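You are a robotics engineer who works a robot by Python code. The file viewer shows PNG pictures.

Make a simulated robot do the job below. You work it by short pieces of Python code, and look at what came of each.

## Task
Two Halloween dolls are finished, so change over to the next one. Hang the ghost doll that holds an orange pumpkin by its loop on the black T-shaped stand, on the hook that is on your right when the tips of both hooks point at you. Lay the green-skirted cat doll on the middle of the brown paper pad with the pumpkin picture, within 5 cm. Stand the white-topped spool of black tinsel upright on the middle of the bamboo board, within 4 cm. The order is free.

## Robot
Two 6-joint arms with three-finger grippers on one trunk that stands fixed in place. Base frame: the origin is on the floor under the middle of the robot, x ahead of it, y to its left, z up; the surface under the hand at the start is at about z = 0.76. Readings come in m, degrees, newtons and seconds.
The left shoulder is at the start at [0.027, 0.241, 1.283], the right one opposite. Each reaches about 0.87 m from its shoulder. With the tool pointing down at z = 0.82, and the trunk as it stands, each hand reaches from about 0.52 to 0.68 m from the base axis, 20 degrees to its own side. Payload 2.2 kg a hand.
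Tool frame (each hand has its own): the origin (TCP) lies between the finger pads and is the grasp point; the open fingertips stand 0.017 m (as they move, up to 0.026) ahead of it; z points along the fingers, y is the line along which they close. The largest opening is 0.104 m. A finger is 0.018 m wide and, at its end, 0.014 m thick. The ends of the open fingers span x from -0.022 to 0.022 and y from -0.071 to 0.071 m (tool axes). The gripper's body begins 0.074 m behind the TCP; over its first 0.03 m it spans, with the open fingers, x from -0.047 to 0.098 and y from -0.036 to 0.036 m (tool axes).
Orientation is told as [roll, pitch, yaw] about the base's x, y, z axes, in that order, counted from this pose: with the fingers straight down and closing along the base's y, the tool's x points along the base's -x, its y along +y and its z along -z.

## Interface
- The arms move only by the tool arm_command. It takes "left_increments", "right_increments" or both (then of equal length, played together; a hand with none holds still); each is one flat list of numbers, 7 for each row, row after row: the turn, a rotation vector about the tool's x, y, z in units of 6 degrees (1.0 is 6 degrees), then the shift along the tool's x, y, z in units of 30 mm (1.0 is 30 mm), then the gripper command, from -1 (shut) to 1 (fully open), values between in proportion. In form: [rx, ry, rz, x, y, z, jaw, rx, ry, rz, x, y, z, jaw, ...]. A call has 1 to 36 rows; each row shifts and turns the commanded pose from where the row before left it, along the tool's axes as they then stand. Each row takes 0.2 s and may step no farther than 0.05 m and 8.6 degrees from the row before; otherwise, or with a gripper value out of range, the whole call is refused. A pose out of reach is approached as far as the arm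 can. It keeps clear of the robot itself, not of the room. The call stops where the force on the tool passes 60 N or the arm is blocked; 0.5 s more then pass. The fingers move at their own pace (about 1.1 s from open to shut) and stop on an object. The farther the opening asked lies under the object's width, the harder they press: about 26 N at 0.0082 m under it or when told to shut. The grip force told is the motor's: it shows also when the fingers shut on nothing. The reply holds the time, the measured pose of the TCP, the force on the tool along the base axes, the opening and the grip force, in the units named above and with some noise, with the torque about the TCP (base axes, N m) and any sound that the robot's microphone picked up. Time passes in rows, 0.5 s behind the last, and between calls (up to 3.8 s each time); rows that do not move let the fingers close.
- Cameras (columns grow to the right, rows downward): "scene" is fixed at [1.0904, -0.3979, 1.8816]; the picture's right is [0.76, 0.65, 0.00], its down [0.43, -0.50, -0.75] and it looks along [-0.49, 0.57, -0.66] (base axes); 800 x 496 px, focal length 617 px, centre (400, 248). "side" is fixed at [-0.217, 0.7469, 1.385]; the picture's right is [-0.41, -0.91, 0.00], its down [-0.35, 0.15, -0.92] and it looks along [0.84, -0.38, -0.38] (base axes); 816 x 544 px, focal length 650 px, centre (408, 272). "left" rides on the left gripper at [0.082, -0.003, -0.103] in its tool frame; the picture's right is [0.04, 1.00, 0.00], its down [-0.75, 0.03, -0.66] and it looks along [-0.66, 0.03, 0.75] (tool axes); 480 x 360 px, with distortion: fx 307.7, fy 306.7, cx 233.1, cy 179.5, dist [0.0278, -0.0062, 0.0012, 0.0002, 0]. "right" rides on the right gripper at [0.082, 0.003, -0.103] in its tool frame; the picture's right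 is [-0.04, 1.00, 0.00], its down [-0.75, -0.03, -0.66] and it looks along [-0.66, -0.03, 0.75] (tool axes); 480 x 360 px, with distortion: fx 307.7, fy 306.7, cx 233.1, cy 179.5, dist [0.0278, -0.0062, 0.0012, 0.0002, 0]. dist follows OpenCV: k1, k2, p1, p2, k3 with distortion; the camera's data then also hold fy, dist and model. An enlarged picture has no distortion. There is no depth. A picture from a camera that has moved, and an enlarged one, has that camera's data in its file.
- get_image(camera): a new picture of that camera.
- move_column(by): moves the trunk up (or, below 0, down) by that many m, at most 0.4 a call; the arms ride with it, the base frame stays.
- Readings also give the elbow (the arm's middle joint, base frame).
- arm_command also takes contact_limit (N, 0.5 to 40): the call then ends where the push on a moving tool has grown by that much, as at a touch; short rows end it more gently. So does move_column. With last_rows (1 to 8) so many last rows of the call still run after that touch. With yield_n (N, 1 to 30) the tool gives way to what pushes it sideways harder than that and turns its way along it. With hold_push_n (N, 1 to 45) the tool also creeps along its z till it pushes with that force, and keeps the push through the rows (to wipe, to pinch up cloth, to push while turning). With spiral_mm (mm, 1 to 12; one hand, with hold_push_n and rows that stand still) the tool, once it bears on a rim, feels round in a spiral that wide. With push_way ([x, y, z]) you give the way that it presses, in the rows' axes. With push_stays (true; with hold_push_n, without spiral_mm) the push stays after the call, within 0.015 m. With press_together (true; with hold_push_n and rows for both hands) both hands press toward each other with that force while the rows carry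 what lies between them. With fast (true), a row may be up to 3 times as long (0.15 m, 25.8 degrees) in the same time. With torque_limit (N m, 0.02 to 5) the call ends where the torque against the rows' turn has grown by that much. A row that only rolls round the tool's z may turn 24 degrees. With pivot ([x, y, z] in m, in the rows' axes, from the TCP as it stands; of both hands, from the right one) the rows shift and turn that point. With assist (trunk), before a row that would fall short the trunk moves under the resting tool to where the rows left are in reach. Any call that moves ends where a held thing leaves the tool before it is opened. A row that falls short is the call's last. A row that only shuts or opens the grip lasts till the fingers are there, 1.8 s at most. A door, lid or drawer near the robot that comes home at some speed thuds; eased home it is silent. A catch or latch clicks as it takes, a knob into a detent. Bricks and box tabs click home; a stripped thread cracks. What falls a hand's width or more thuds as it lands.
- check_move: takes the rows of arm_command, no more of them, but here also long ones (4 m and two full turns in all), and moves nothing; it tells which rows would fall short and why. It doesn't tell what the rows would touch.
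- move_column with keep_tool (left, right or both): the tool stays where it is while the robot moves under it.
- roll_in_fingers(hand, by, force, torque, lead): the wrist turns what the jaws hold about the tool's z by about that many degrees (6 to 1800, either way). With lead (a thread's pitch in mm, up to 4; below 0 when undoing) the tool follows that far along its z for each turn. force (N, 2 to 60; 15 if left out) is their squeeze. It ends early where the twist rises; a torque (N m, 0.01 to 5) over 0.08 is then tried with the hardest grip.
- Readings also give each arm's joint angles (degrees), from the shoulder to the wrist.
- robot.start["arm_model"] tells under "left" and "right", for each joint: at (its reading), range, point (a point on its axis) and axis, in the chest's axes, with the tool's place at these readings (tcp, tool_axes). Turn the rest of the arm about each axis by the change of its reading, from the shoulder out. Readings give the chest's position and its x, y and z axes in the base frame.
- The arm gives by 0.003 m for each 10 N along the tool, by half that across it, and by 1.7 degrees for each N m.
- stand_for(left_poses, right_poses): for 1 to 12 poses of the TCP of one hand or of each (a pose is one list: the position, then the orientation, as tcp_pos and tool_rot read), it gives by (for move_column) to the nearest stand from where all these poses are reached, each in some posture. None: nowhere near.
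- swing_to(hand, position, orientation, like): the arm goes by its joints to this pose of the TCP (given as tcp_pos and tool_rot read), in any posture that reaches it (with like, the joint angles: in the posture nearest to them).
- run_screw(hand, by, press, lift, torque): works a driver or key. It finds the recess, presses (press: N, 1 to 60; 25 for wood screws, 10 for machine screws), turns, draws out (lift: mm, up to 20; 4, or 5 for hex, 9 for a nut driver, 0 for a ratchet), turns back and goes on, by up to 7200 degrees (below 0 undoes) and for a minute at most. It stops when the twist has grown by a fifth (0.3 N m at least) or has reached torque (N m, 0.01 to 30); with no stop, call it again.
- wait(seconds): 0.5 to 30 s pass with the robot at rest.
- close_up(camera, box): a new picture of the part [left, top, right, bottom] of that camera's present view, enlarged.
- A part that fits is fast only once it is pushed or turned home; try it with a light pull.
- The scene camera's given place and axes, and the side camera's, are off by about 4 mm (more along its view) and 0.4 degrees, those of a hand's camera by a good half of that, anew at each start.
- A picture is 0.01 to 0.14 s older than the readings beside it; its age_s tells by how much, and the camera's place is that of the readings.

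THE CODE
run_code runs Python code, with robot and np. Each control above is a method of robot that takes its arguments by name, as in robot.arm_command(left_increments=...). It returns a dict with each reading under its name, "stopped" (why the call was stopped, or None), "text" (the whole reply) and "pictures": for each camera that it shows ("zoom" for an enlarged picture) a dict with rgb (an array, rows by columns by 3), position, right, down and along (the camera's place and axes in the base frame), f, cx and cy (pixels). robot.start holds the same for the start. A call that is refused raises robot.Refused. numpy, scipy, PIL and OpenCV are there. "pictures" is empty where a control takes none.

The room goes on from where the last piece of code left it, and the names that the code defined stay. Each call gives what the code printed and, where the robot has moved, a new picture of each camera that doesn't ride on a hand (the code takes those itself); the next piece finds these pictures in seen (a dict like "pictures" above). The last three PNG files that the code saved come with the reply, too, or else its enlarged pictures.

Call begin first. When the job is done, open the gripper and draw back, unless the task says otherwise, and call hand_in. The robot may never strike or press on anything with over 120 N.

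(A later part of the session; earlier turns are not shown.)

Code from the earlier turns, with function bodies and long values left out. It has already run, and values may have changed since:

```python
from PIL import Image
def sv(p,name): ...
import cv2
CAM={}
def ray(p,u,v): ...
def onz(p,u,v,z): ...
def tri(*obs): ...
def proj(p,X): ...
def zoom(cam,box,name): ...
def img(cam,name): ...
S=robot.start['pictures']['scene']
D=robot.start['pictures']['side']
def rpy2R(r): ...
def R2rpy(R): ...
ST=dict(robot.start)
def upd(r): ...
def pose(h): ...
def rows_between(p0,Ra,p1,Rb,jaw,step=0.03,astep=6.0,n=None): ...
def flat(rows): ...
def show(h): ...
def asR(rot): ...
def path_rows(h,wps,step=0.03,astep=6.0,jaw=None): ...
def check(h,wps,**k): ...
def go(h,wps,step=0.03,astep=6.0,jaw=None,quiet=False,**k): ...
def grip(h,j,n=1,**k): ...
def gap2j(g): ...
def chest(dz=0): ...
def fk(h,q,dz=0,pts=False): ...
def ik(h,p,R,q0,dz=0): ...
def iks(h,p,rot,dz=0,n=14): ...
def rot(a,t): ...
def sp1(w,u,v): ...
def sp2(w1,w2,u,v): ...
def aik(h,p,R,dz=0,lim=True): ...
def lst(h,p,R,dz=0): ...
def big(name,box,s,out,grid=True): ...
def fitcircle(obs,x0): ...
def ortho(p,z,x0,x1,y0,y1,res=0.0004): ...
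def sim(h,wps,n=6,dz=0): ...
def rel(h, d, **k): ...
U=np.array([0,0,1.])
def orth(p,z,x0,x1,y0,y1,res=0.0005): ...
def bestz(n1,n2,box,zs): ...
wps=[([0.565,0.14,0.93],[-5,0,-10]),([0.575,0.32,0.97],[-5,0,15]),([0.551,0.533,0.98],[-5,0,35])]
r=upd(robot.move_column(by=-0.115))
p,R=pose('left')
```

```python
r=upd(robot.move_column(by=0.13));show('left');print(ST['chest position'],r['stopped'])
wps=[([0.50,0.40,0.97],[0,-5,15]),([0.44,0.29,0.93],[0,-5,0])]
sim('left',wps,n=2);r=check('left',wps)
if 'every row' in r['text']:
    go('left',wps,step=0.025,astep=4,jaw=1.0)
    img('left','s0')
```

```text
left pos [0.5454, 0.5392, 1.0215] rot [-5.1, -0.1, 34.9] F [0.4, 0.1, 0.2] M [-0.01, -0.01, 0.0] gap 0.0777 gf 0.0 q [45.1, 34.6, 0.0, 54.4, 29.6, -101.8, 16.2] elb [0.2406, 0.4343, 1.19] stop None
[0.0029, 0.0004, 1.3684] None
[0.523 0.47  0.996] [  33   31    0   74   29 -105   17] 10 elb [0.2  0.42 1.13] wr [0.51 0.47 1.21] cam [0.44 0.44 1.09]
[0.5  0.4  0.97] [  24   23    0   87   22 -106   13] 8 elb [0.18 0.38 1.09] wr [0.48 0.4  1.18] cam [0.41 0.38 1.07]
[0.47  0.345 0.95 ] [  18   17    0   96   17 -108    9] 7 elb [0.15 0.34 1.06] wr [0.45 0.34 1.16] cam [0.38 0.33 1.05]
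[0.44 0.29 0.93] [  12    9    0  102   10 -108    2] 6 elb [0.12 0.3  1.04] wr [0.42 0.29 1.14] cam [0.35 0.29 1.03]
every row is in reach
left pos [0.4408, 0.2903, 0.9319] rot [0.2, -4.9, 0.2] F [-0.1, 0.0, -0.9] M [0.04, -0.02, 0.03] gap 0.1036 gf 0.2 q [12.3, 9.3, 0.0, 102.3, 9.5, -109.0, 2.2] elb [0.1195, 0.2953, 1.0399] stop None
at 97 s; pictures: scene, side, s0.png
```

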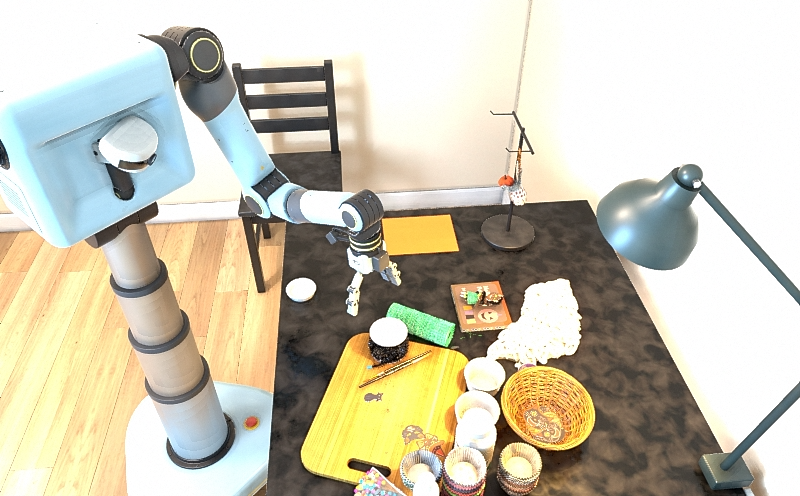

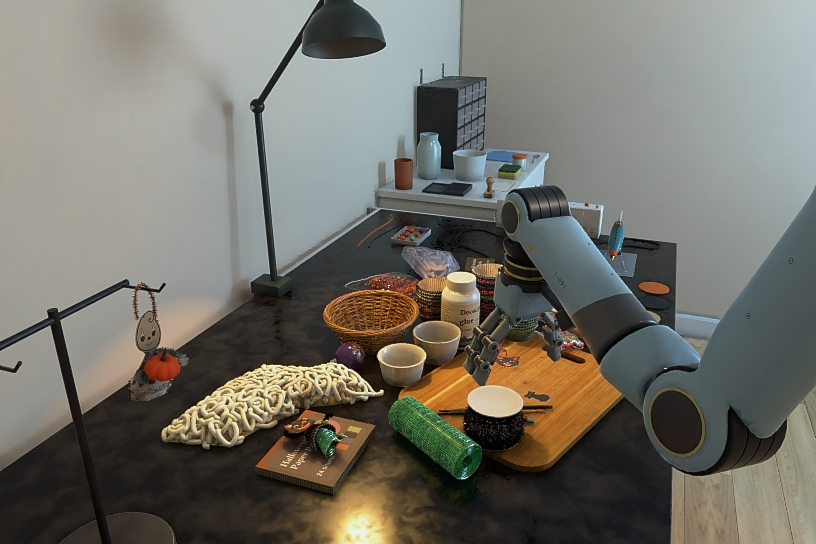

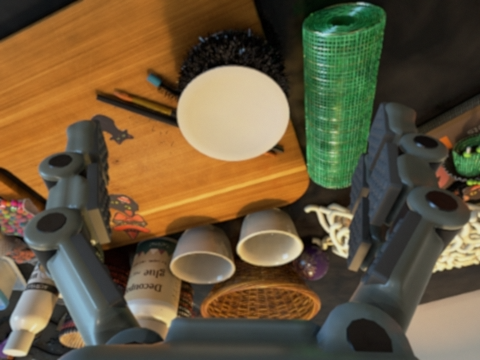

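```python
zoom('side',[430,370,565,460],'sp_si')
zoom('scene',[345,310,445,395],'sp_sc')
zoom('left',[90,10,330,190],'s0z')
```

```text
at 97 s; pictures: sp_si.png, sp_sc.png, s0z.png
```

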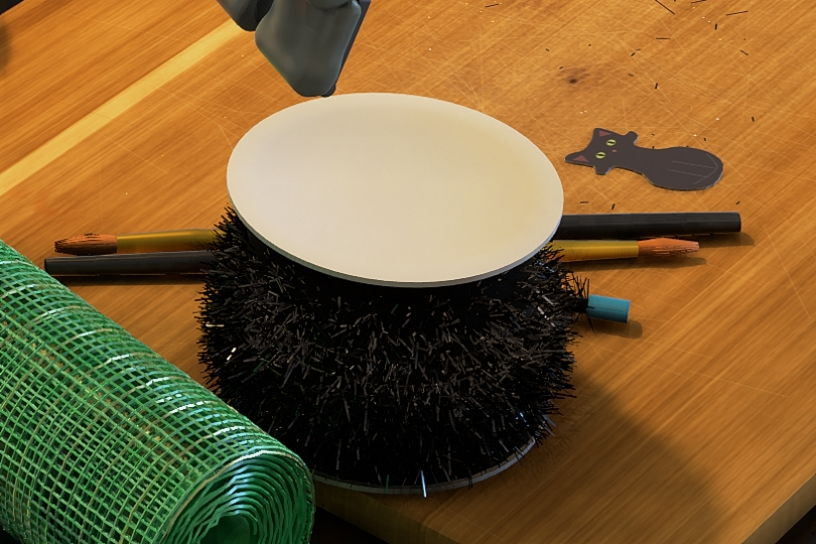

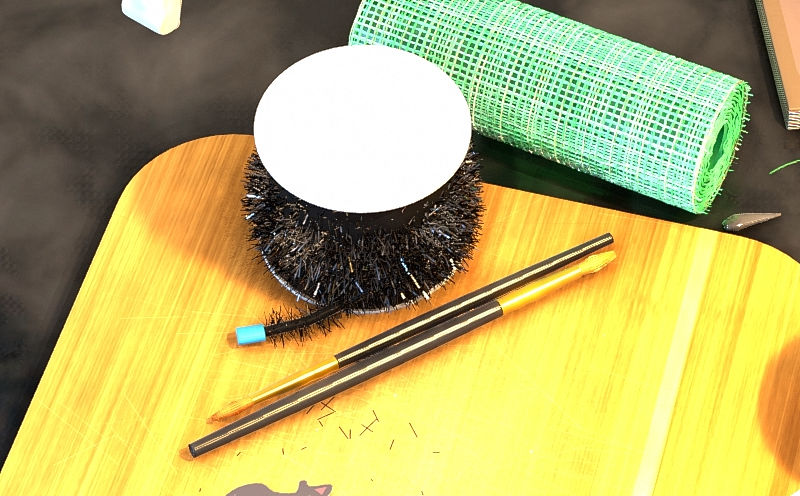

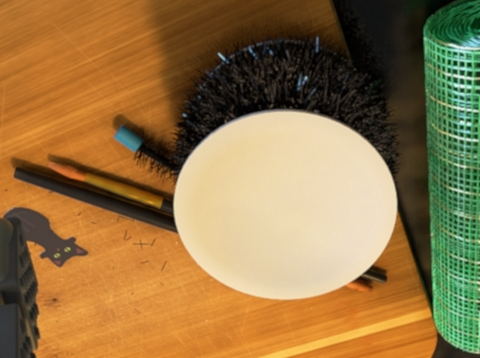

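```python
def rim(name,seed,tol=40):
    a=CAM[name]['rgb'];g=cv2.GaussianBlur(a,(3,3),0).astype(int)
    m=((g[...,2]>g[...,0]*0.55)&(g.sum(2)>330)).astype('u1')
    m=cv2.morphologyEx(m,cv2.MORPH_OPEN,np.ones((7,7),'u1'))
    n,l=cv2.connectedComponents(m);c=cv2.findContours((l==l[seed[1],seed[0]]).astype('u1'),cv2.RETR_EXTERNAL,cv2.CHAIN_APPROX_NONE)[0][0][:,0]
    return [tuple(map(float,x)) for x in c[::max(1,len(c)//24)]]
r1=rim('s0z',(285,205));r2=rim('l0',(148,72))
print(fitcircle([(CAM['s0z'],r1),(CAM['l0'],r2)],[0.48,0.29,0.83,0.036]))
for z in(0.828,0.832,0.836):
    P=np.array([onz(CAM['s0z'],*uv,z) for uv in r1]);c=(P.max(0)+P.min(0))/2;print(z,c,(P.max(0)-P.min(0)))
print('blue',tri((CAM['s0z'],128,138),(CAM['sp_sc'],250,335),(CAM['sp_si'],607,308)))
Image.fromarray(ortho(CAM['l0'],0.772,0.33,0.85,-0.12,0.46,0.0007)).save('o1.png')
zoom('scene',[270,300,530,496],'b_sc')
Image.fromarray(ortho(CAM['b_sc'],0.772,0.33,0.85,-0.12,0.46,0.0007)).save('o2.png')
Image.fromarray(ortho(D,0.772,0.33,0.85,-0.12,0.46,0.0007)).save('o3.png')
```

```text
(array([0.4824, 0.292 , 0.8362, 0.0413]), np.float64(0.0014840105164011033))
0.828 [0.4875 0.2928 0.828 ] [0.0855 0.086  0.    ]
0.832 [0.4847 0.2926 0.832 ] [0.0838 0.0842 0.    ]
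0.836 [0.4819 0.2925 0.836 ] [0.0821 0.0825 0.    ]
blue (array([0.4866, 0.2191, 0.7745]), [0.0036, 0.0066, 0.0043])
at 97 s; pictures: b_sc.png, o2.png, o3.png
```

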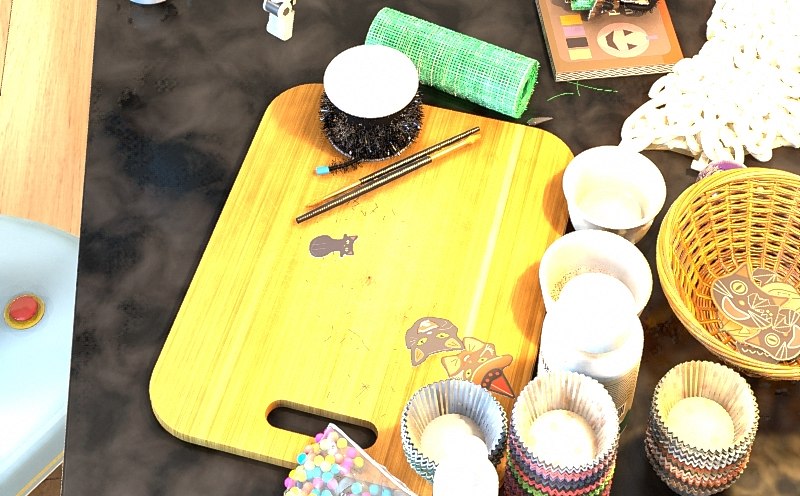

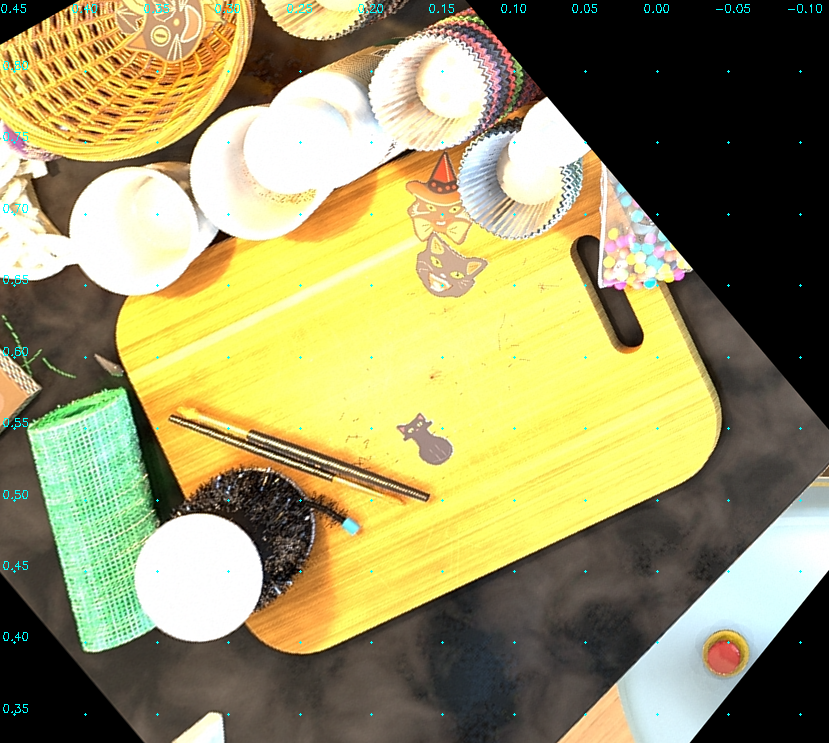

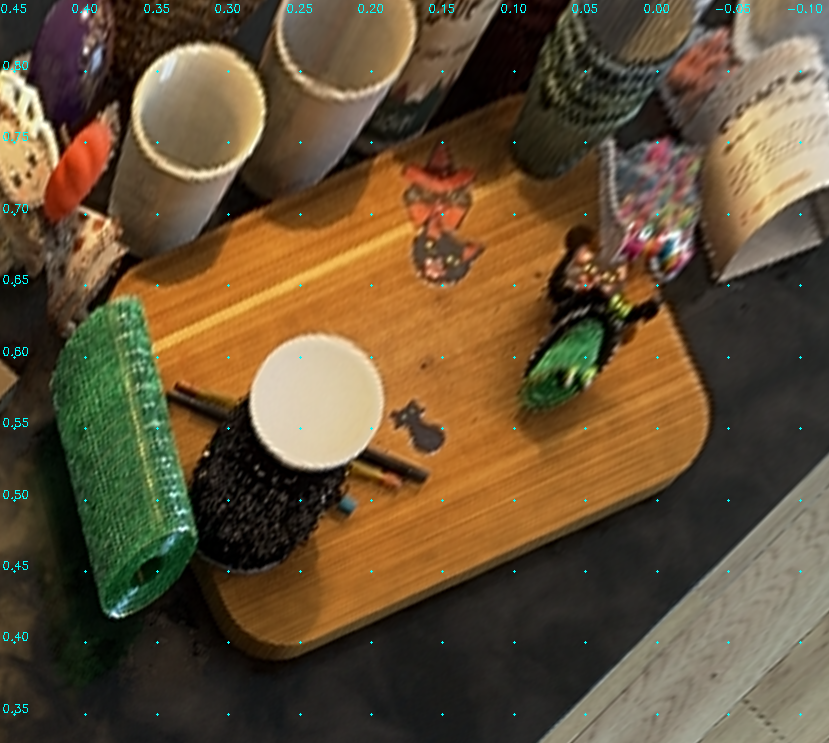

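```python
Image.fromarray(ortho(CAM['l0'],0.772,0.33,0.85,-0.12,0.46,0.0007)).save('o1.png')
Image.fromarray(ortho(CAM['c0'],0.772,0.48,0.72,0.06,0.30,0.0004)).save('o2.png')
SR=rpy2R([0,0,-70]);Sp=np.array([0.4824,0.292,0.82])
wps=[([0.4824,0.292,0.91],SR),([0.4824,0.292,0.875],SR)]
sim('left',wps+[(Sp,SR),(Sp+[0,0,0.05],SR),([0.602,0.182,0.87],SR),([0.602,0.182,0.818],SR)],n=1);r=check('left',wps)
if 'every row' in r['text']:
    go('left',wps,step=0.012,astep=5,jaw=1.0)
    img('left','s1')
```

```text
[0.482 0.292 0.91 ] [  21    7    0   86    7 -107  -71] 8 elb [0.17 0.29 1.06] wr [0.48 0.29 1.12] cam [0.45 0.37 1.01]
[0.482 0.292 0.875] [  20    7    0   81    7 -101  -71] 14 elb [0.17 0.28 1.06] wr [0.48 0.29 1.09] cam [0.45 0.37 0.98]
[0.482 0.292 0.82 ] [ 20   6   0  71   6 -91 -72] 24 elb [0.17 0.28 1.06] wr [0.48 0.29 1.03] cam [0.45 0.37 0.92]
[0.482 0.292 0.87 ] [  20    7    0   80    7 -100  -71] 15 elb [0.17 0.28 1.06] wr [0.48 0.29 1.08] cam [0.45 0.37 0.97]
[0.602 0.182 0.87 ] [ 48  -5   0  34  -4 -81 -65] 17 elb [0.29 0.21 1.16] wr [0.6  0.18 1.08] cam [0.57 0.26 0.97]
[0.602 0.182 0.818] none
every row is in reach
left pos [0.4814, 0.2938, 0.8739] rot [-0.2, 0.0, -69.8] F [-0.2, -0.2, -1.7] M [-0.01, 0.02, 0.01] gap 0.1036 gf 0.0 q [20.1, 7.0, 0.0, 81.1, 6.8, -100.9, -70.9] elb [0.1645, 0.2838, 1.0576] stop None
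at 101 s; pictures: scene, side, o1.png, o2.png, s1.png
```

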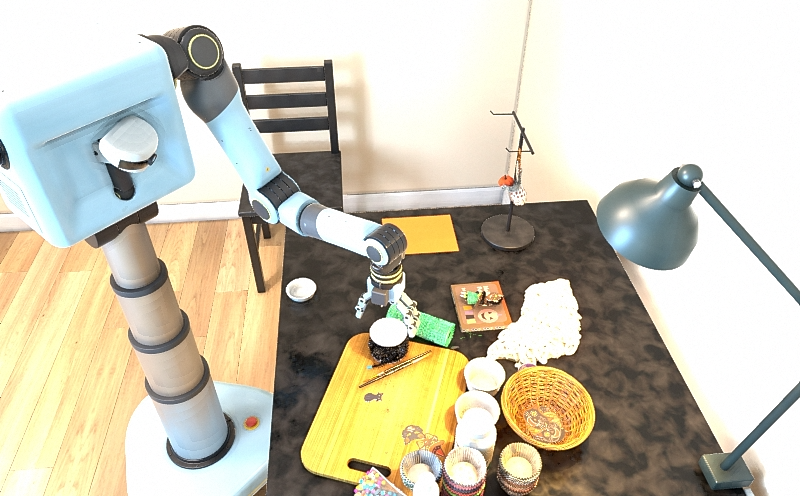

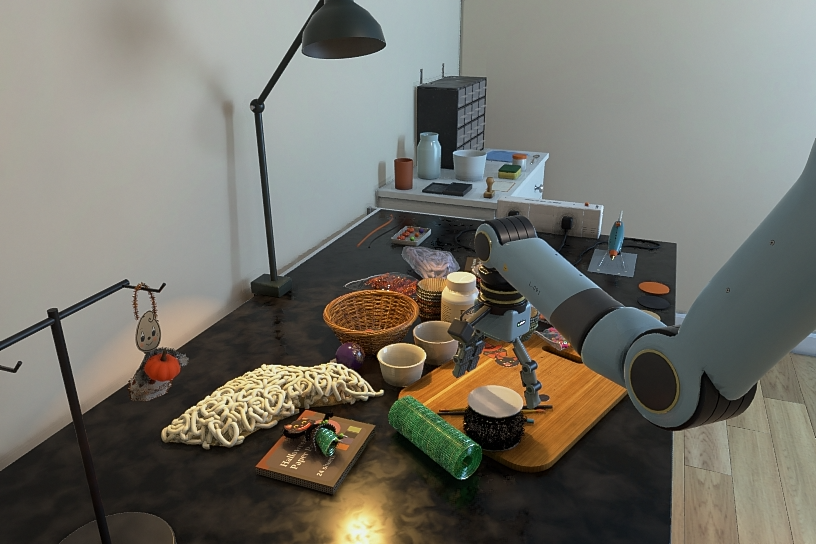

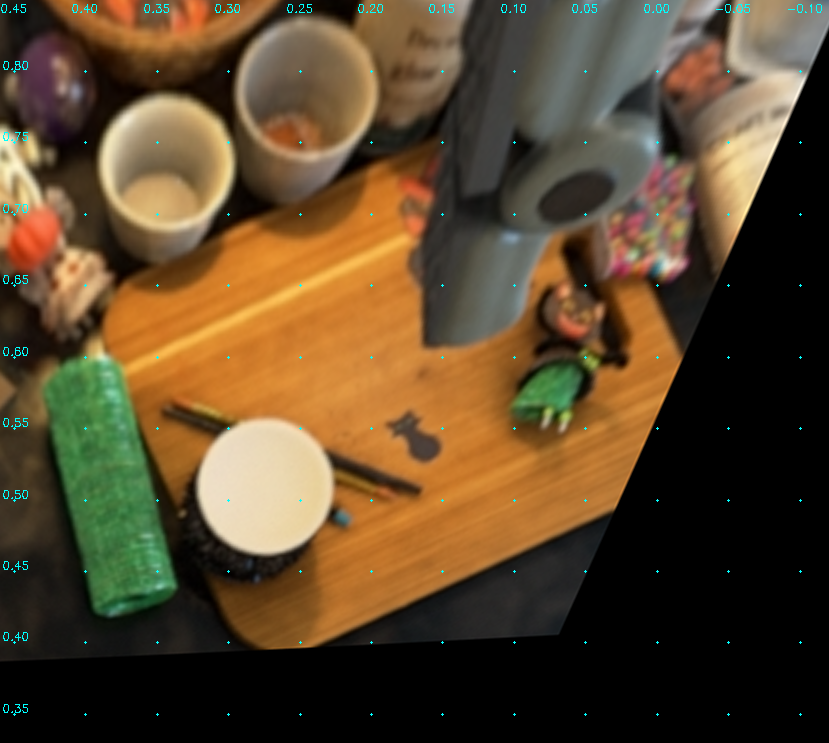

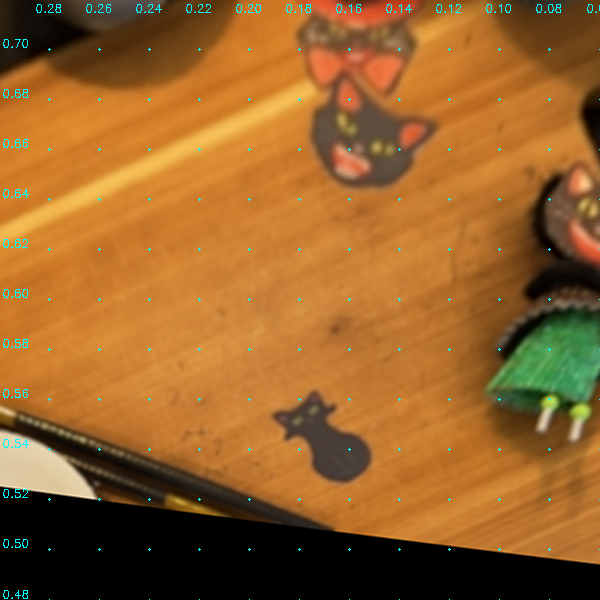

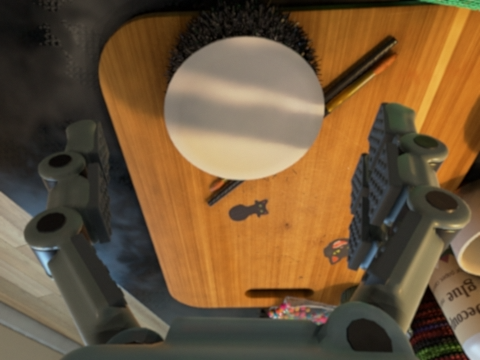

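```python
r3=[(164,105),(325,107),(245,36),(243,180),(186,57),(303,58),(187,158),(302,158)]
c,e=fitcircle([(CAM['s0z'],r1),(CAM['l0'],r2),(CAM['s1'],r3)],[0.48,0.29,0.83,0.036]);print(c,e)
P=np.array([onz(CAM['s1'],*uv,c[2]) for uv in r3]);print(P.mean(0))
r=upd(robot.move_column(by=-0.06,keep_tool='left'));show('left');print(ST['chest position'],r['stopped'])
Sp=np.array([c[0],c[1],0.821])
go('left',[([c[0],c[1],0.868],SR)],step=0.004)
go('left',[(Sp,SR)],step=0.005,contact_limit=3)
img('left','s2')
zoom('side',[430,370,565,460],'z1')
zoom('scene',[335,300,455,395],'z2')
```

```text
[0.4845 0.2917 0.8331 0.0419] 0.003246750833771156
[0.4857 0.2956 0.8331]
left pos [0.482, 0.2928, 0.875] rot [0.1, -0.1, -70.4] F [0.3, 0.7, -0.8] M [0.03, -0.01, 0.02] gap 0.1036 gf 0.0 q [21.9, 7.9, 0.0, 89.8, 8.0, -110.5, -70.4] elb [0.1747, 0.2877, 1.0043] stop None
[0.0046, 0.0001, 1.3119] None
left pos [0.485, 0.2916, 0.8681] rot [0.1, -0.1, -69.8] F [0.6, -0.5, 0.3] M [0.0, 0.01, 0.0] gap 0.1036 gf 0.1 q [22.0, 7.5, 0.0, 88.3, 7.5, -109.1, -70.1] elb [0.176, 0.2845, 1.0021] stop None
left pos [0.483, 0.2914, 0.8216] rot [-0.1, -0.1, -69.9] F [0.2, -0.5, -0.6] M [-0.01, 0.04, 0.0] gap 0.1036 gf 0.1 q [20.4, 6.9, 0.0, 82.1, 6.8, -101.4, -70.8] elb [0.1676, 0.2838, 0.9987] stop None
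at 106 s; pictures: scene, side, s2.png, z1.png, z2.png
```

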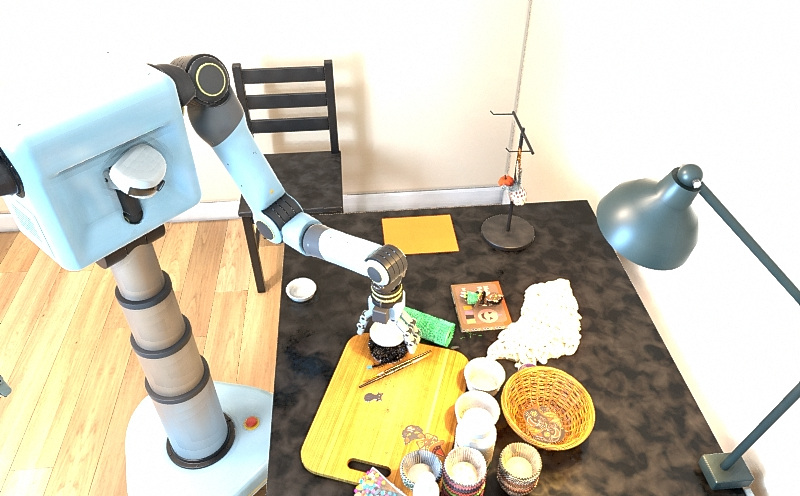

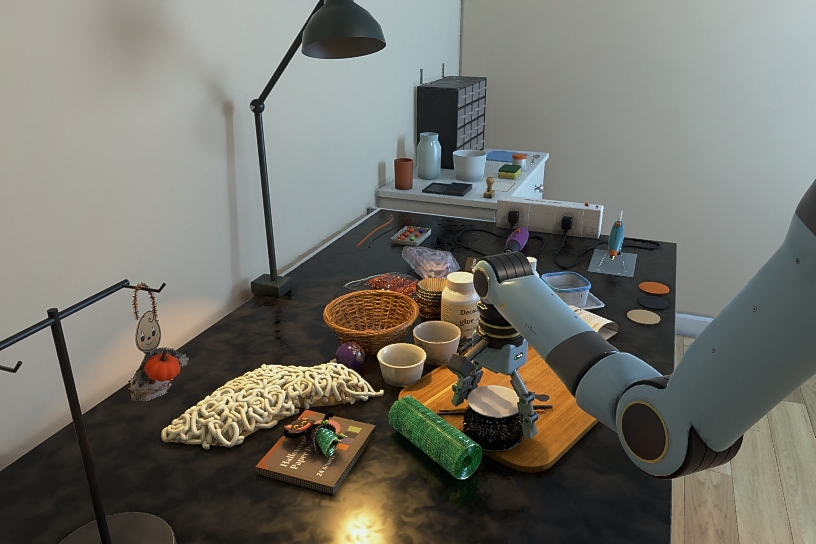

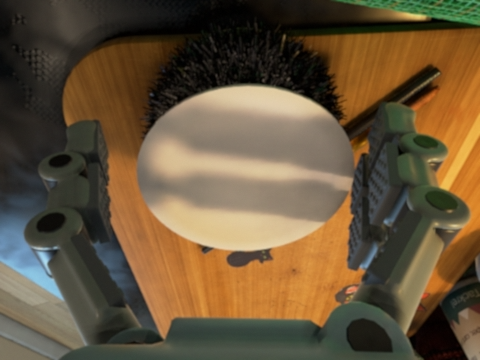

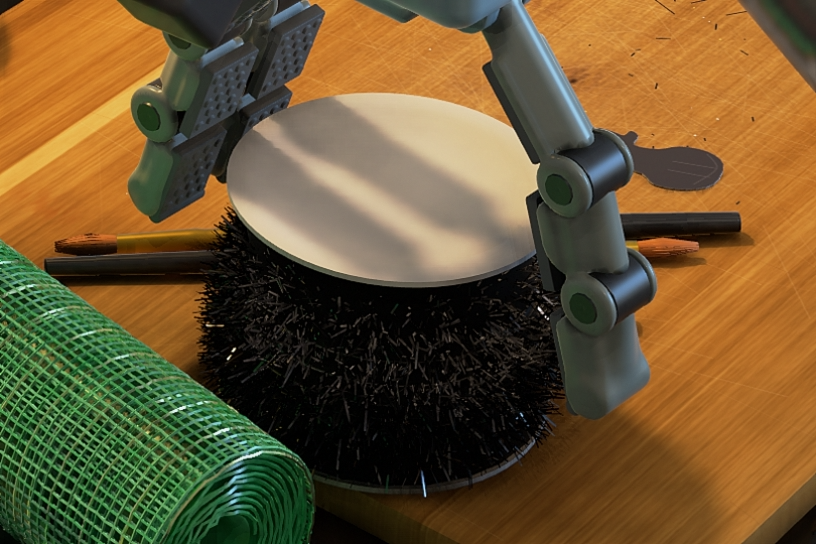

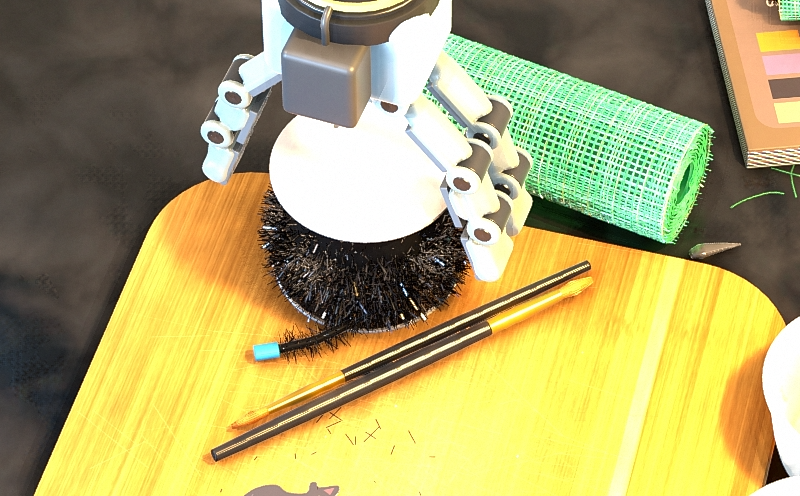

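```python
p,R=pose('left')
rel('left',R[:,1]*0.004+R[:,0]*0.001-U*0.002,step=0.002,contact_limit=3)
for g in(0.094,0.089,0.085,0.081,0.077,0.073,0.069,0.065):
    grip('left',gap2j(g),2)
    if ST['left_finger_force']>8: break
img('left','s3')
zoom('side',[430,370,565,460],'z1')
zoom('scene',[335,300,455,395],'z2')
```

```text
left pos [0.4881, 0.2937, 0.8186] rot [0.0, -0.1, -69.9] F [0.9, -0.8, -0.2] M [-0.02, 0.0, -0.01] gap 0.1036 gf 0.1 q [21.0, 7.1, 0.0, 80.7, 6.9, -100.6, -71.0] elb [0.1728, 0.2873, 1.002] stop None
left pos [0.4874, 0.2941, 0.8187] rot [-0.1, 0.3, -69.9] F [-0.2, 0.5, -0.6] M [0.03, 0.02, -0.03] gap 0.0937 gf 0.1 q [21.3, 6.9, 0.0, 80.5, 6.2, -100.9, -71.1] elb [0.1717, 0.2818, 1.0037] stop None
left pos [0.488, 0.2932, 0.8191] rot [-0.1, 0.1, -69.9] F [0.5, -0.2, -1.5] M [0.0, -0.03, -0.03] gap 0.0886 gf 0.0 q [21.2, 7.0, 0.0, 80.5, 6.6, -100.8, -71.1] elb [0.1697, 0.2803, 1.0029] stop None
left pos [0.4883, 0.2931, 0.8196] rot [-0.1, 0.2, -69.9] F [-1.4, 0.3, -0.4] M [0.03, 0.0, 0.04] gap 0.0873 gf 4.7 q [21.2, 7.0, 0.0, 80.5, 6.6, -100.8, -71.1] elb [0.1678, 0.2842, 1.003] stop None
left pos [0.4872, 0.2944, 0.8184] rot [-0.1, 0.1, -69.9] F [-0.5, -0.6, 1.5] M [0.03, -0.05, 0.03] gap 0.0878 gf 10.9 q [21.2, 7.1, 0.0, 80.6, 6.7, -100.9, -71.1] elb [0.1678, 0.2842, 1.003] stop None
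at 111 s; pictures: scene, side, s3.png, z1.png, z2.png
```

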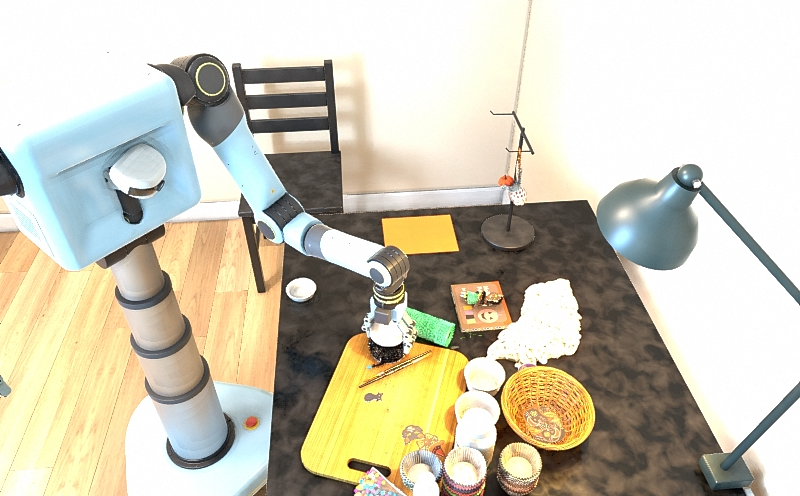

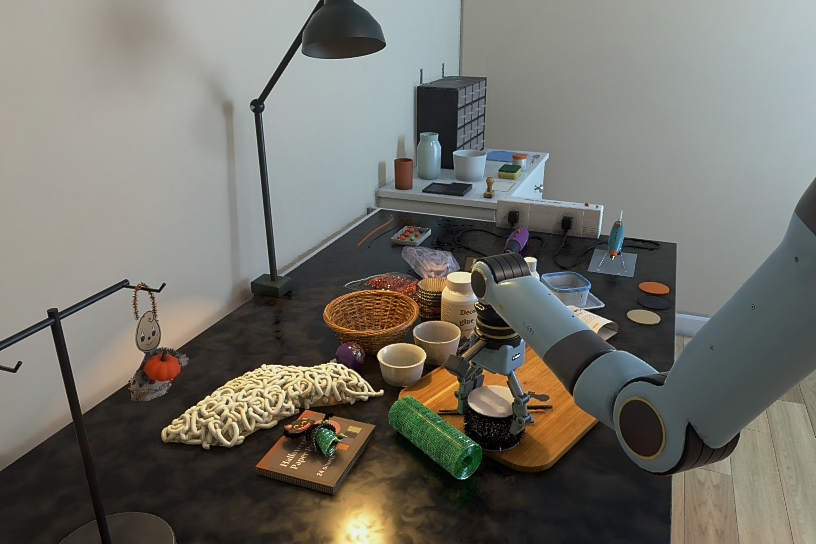

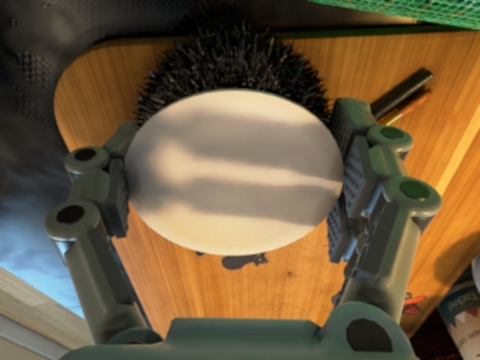

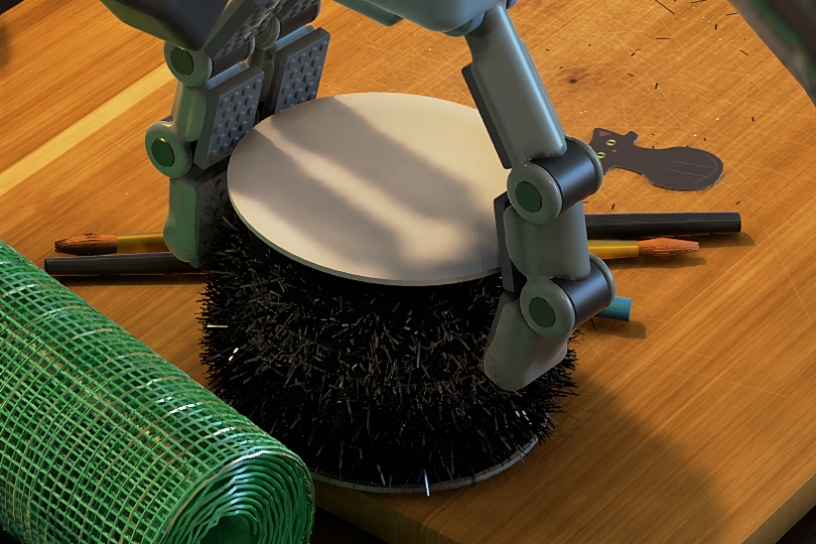

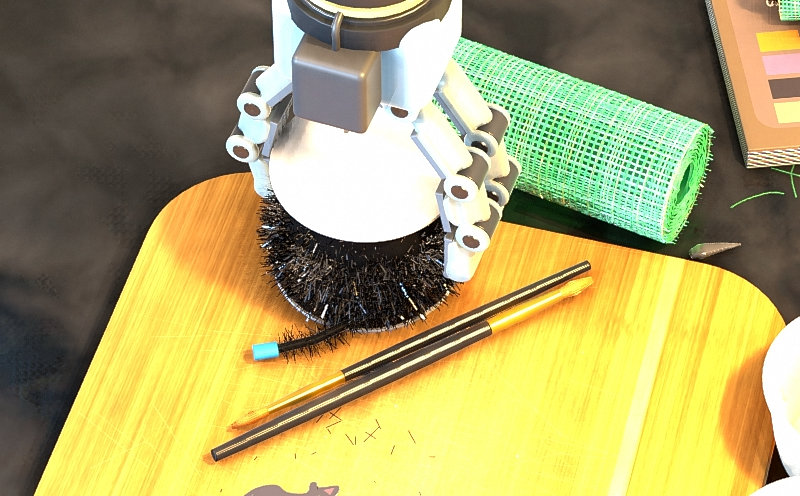

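```python
Sgrasp=pose('left')
rel('left',U*0.025,step=0.003)
img('left','s4')
zoom('side',[430,360,565,450],'z1')
zoom('scene',[335,300,455,395],'z2')
```

```text
left pos [0.4872, 0.2923, 0.8449] rot [-0.2, 0.1, -69.9] F [0.3, -0.1, -0.4] M [0.02, -0.02, -0.01] gap 0.0878 gf 11.4 q [21.8, 7.4, 0.0, 84.2, 7.1, -105.2, -70.6] elb [0.172, 0.2842, 1.0027] stop None
at 113 s; pictures: scene, side, s4.png, z1.png, z2.png
```

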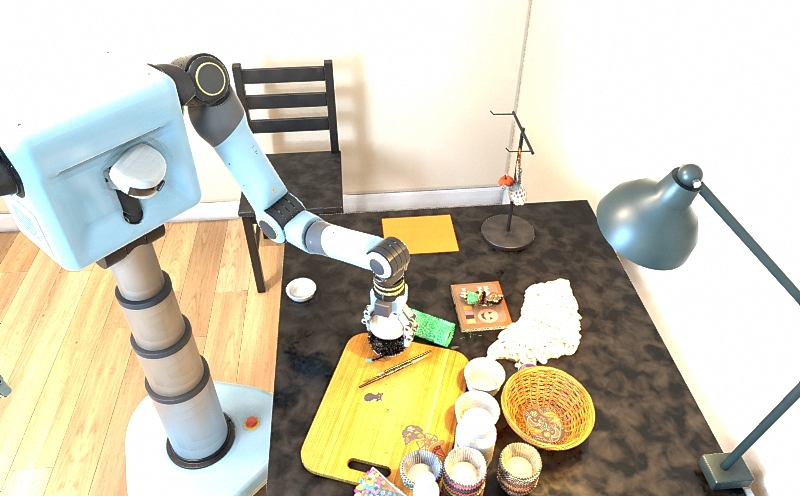

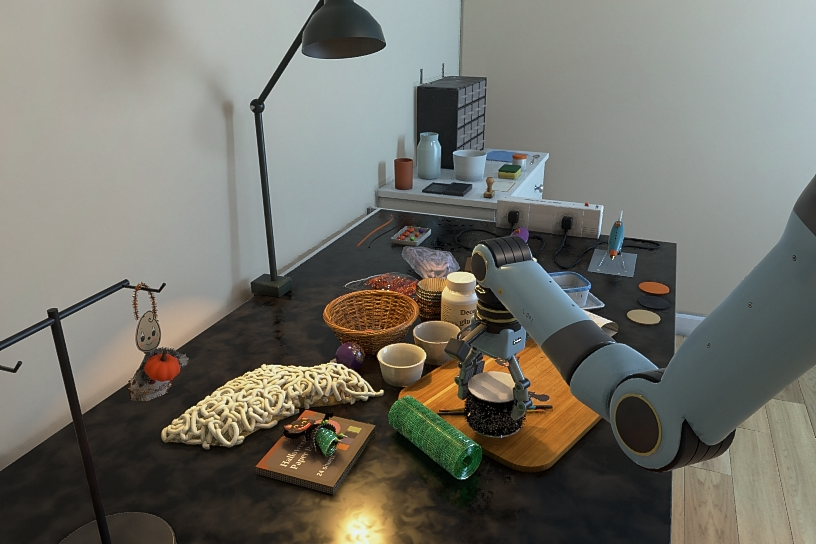

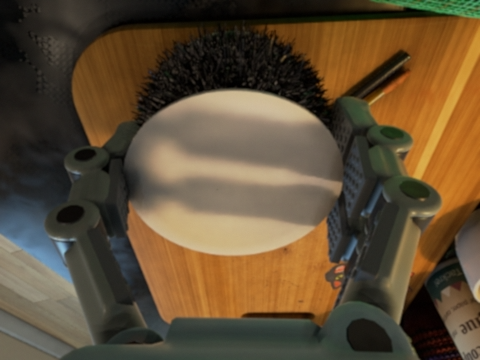

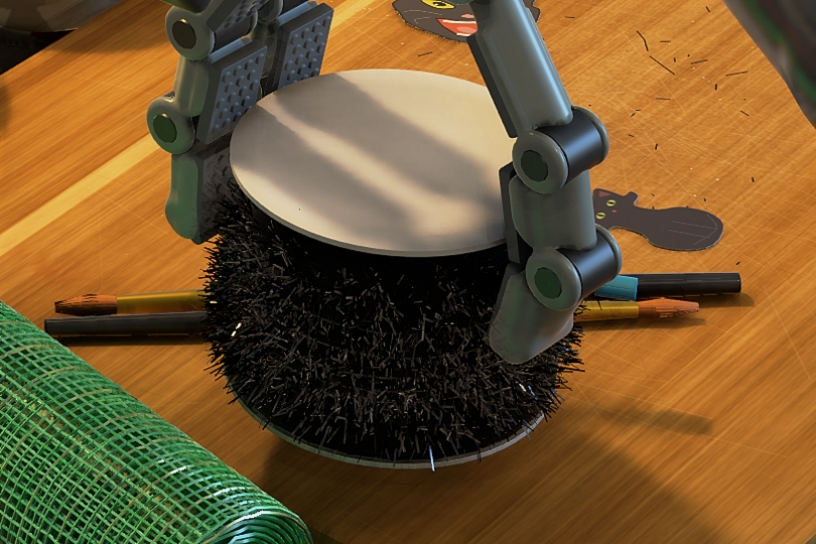

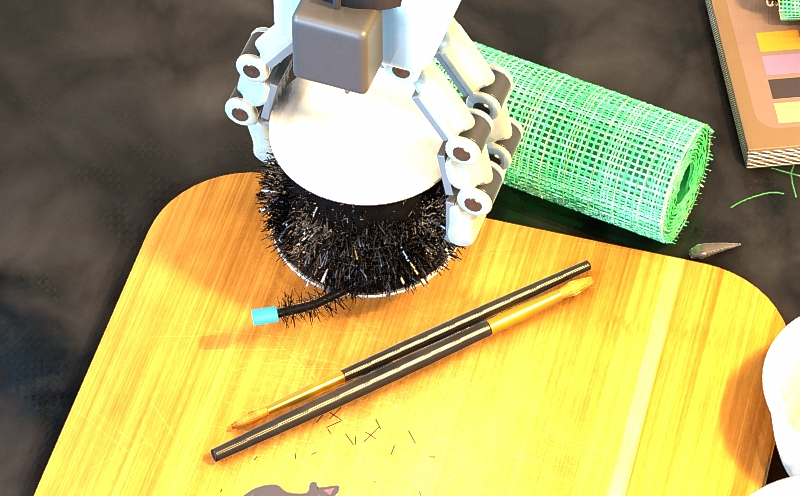

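```python
wps=[([0.4875,0.293,0.862],None),([0.6055,0.180,0.862],None),([0.6055,0.180,0.835],None)]
r=check('left',wps+[([0.6055,0.180,0.812],None)])
if 'every row' in r['text']:
    go('left',wps,step=0.01)
    rel('left',-U*0.022,step=0.0015,contact_limit=2.5)
    img('left','s5')
    zoom('side',[450,330,600,430],'z1')
    zoom('scene',[335,340,455,440],'z2')
```

```text
every row is in reach
left pos [0.6046, 0.1814, 0.8332] rot [-0.2, 0.0, -69.8] F [0.2, 0.0, -0.1] M [-0.03, 0.02, 0.03] gap 0.0878 gf 11.6 q [46.9, -5.7, 0.0, 40.7, -3.9, -86.8, -65.5] elb [0.2911, 0.2067, 1.0939] stop None
left pos [0.6054, 0.1813, 0.8197] rot [-0.2, 0.0, -70.0] F [1.2, 0.0, 0.4] M [0.02, -0.03, -0.02] gap 0.0878 gf 10.7 q [48.2, -5.6, 0.0, 35.7, -3.8, -83.1, -65.3] elb [0.2984, 0.2075, 1.0994] stop stopped in row 12 (left hand): the force on the tool changed by as much as was asked; the commanded pose now lies on the row's line, as far along as the tool got
at 121 s; pictures: scene, side, s5.png, z1.png, z2.png
```

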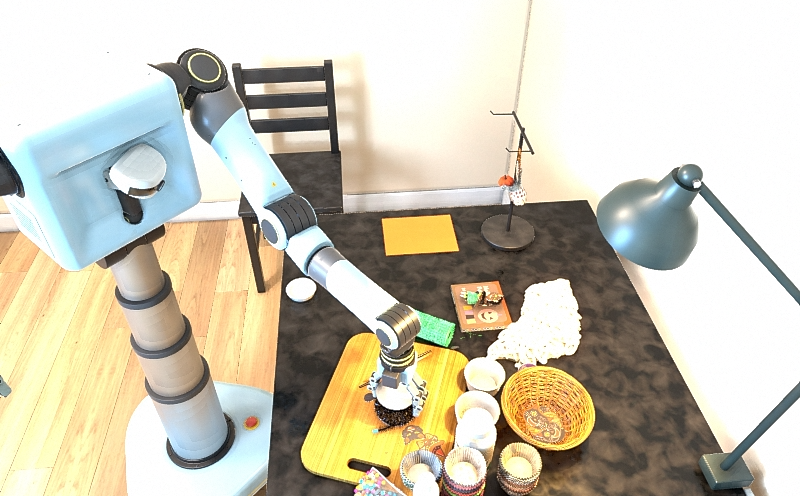

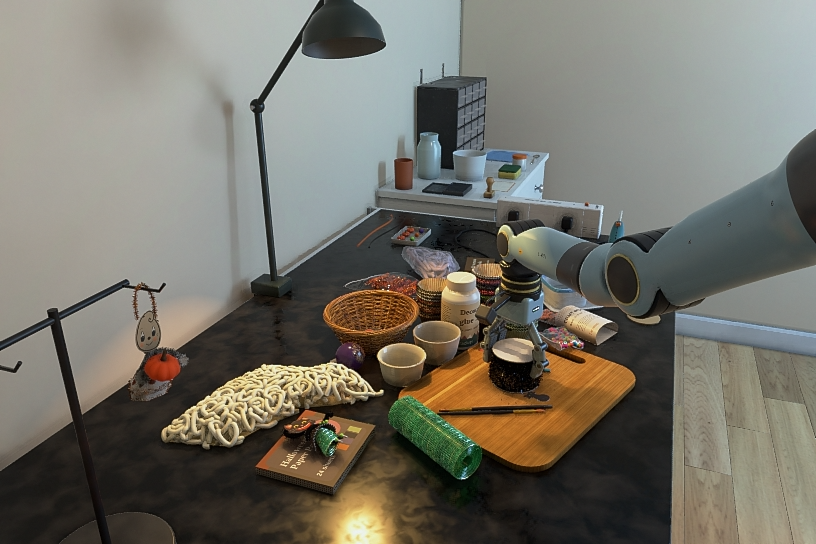

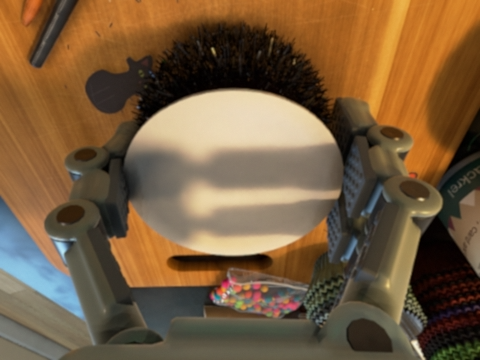

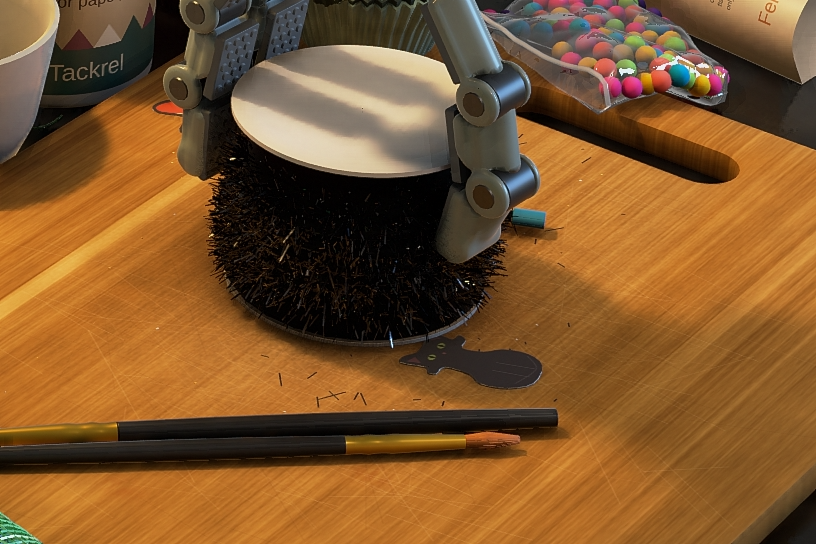

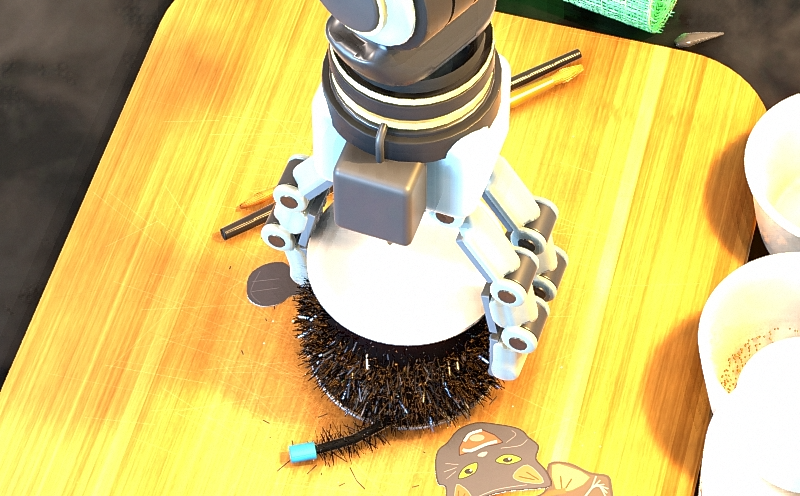

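```python
grip('left',gap2j(0.090),2)
grip('left',gap2j(0.097),2)
grip('left',1.0,3)
img('left','s6')
rel('left',U*0.05,step=0.005,contact_limit=4)
rel('left',U*0.04,step=0.01)
img('left','s7')
```

```text
left pos [0.6041, 0.1808, 0.8192] rot [-0.2, 0.0, -70.0] F [0.1, -0.7, -0.6] M [-0.04, -0.01, 0.02] gap 0.0901 gf 0.0 q [48.1, -5.6, 0.0, 35.8, -3.8, -83.1, -65.3] elb [0.295, 0.2083, 1.1028] stop None
left pos [0.6044, 0.1807, 0.8197] rot [-0.2, 0.0, -70.0] F [-0.3, -0.7, 0.3] M [-0.02, -0.02, 0.01] gap 0.0966 gf 0.2 q [48.2, -5.6, 0.0, 35.6, -3.8, -83.1, -65.3] elb [0.2968, 0.2104, 1.103] stop None
left pos [0.6047, 0.18, 0.8183] rot [-0.3, 0.0, -70.0] F [0.5, 0.3, 0.5] M [0.0, 0.01, 0.02] gap 0.1036 gf 0.2 q [48.2, -5.6, 0.0, 35.6, -3.9, -83.1, -65.3] elb [0.2963, 0.206, 1.0992] stop None
left pos [0.6051, 0.1812, 0.869] rot [-0.3, 0.0, -70.0] F [0.0, 0.0, 0.4] M [-0.01, -0.03, -0.02] gap 0.1036 gf 0.2 q [46.2, -6.0, 0.0, 48.2, -4.2, -93.8, -65.9] elb [0.2887, 0.2055, 1.0935] stop None
left pos [0.6048, 0.1808, 0.9082] rot [-0.2, 0.0, -70.0] F [0.5, 0.3, 0.2] M [-0.01, -0.02, -0.01] gap 0.1036 gf 0.0 q [46.4, -6.4, 0.0, 55.0, -4.6, -100.8, -66.2] elb [0.2878, 0.2039, 1.0951] stop None
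at 127 s; pictures: scene, side, s6.png, s7.png
```

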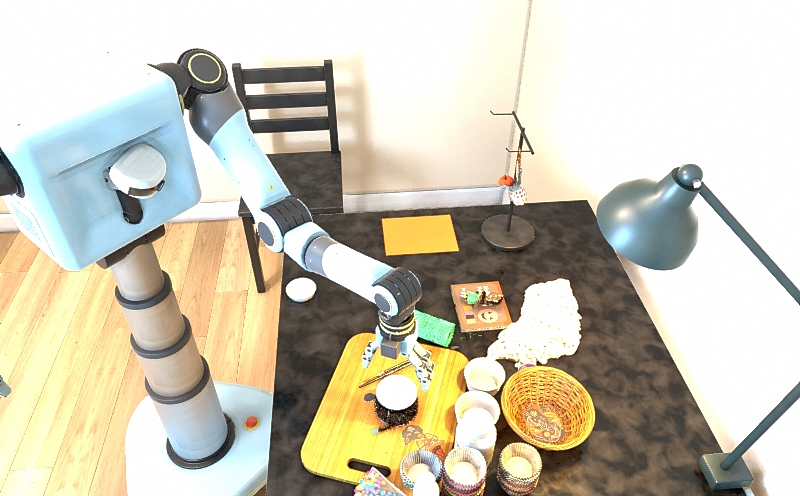

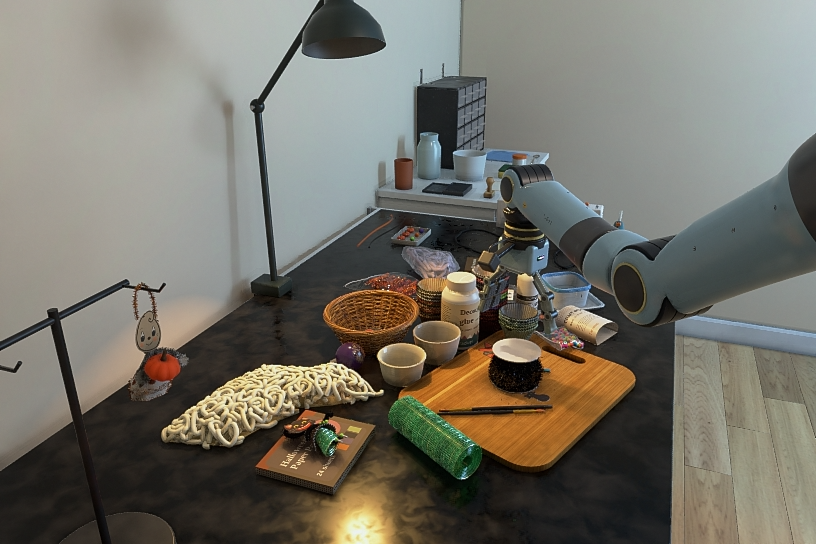

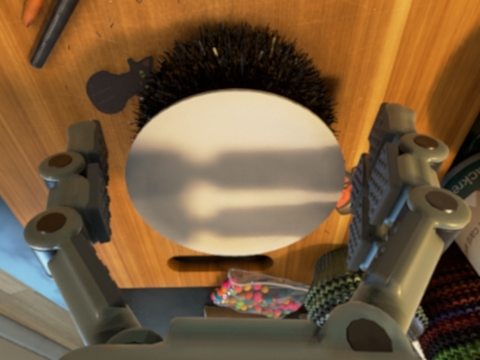

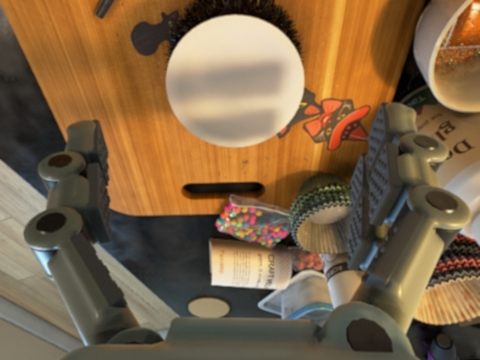

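```python
r=upd(robot.move_column(by=0.18));show('left');print(ST['chest position'],r['stopped'])
wps=[([0.50,0.30,1.10],[0,-10,0])]
r=check('left',wps)
if 'every row' in r['text']: go('left',wps,step=0.02,astep=5)
r=upd(robot.wait(seconds=3))
img('left','f_l');img('scene','f_sc');img('side','f_si')
print('spool top',tri((CAM['f_sc'],396.5,392),(CAM['f_si'],517,350)))
zoom('scene',[270,265,590,496],'f_z')
a=ortho(CAM['f_z'],0.772,0.33,0.85,-0.12,0.70,0.001)
Image.fromarray(a).save('o1.png')
d1=np.abs(cv2.GaussianBlur(CAM['f_sc']['rgb'],(3,3),0).astype(int)-cv2.GaussianBlur(S['rgb'],(3,3),0)).max(2)
d2=np.abs(cv2.GaussianBlur(CAM['f_si']['rgb'],(3,3),0).astype(int)-cv2.GaussianBlur(D['rgb'],(3,3),0)).max(2)
Image.fromarray(np.clip(np.vstack([d1*2,d2[:,:800]*3]),0,255).astype('u1')).save('o2.png')
zoom('side',[40,260,400,500],'o3')
```

```text
left pos [0.6049, 0.1809, 1.0881] rot [-0.3, 0.0, -70.0] F [0.4, -0.1, -0.6] M [0.02, -0.01, 0.0] gap 0.1036 gf 0.0 q [46.5, -6.2, 0.0, 53.2, -4.3, -100.0, -66.1] elb [0.2889, 0.2022, 1.2788] stop None
[0.0018, -0.0003, 1.4905] None
every row is in reach
left pos [0.4991, 0.3001, 1.1025] rot [0.0, -10.1, 0.1] F [0.1, 0.4, 0.1] M [-0.02, -0.03, 0.0] gap 0.1036 gf 0.0 q [21.0, 10.1, 0.0, 97.7, 10.5, -108.4, 1.7] elb [0.1702, 0.3031, 1.1869] stop None
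spool top (array([0.603 , 0.1731, 0.8342]), [0.0039, 0.0039])
at 136 s; pictures: scene, side, o1.png, o2.png, o3.png
```

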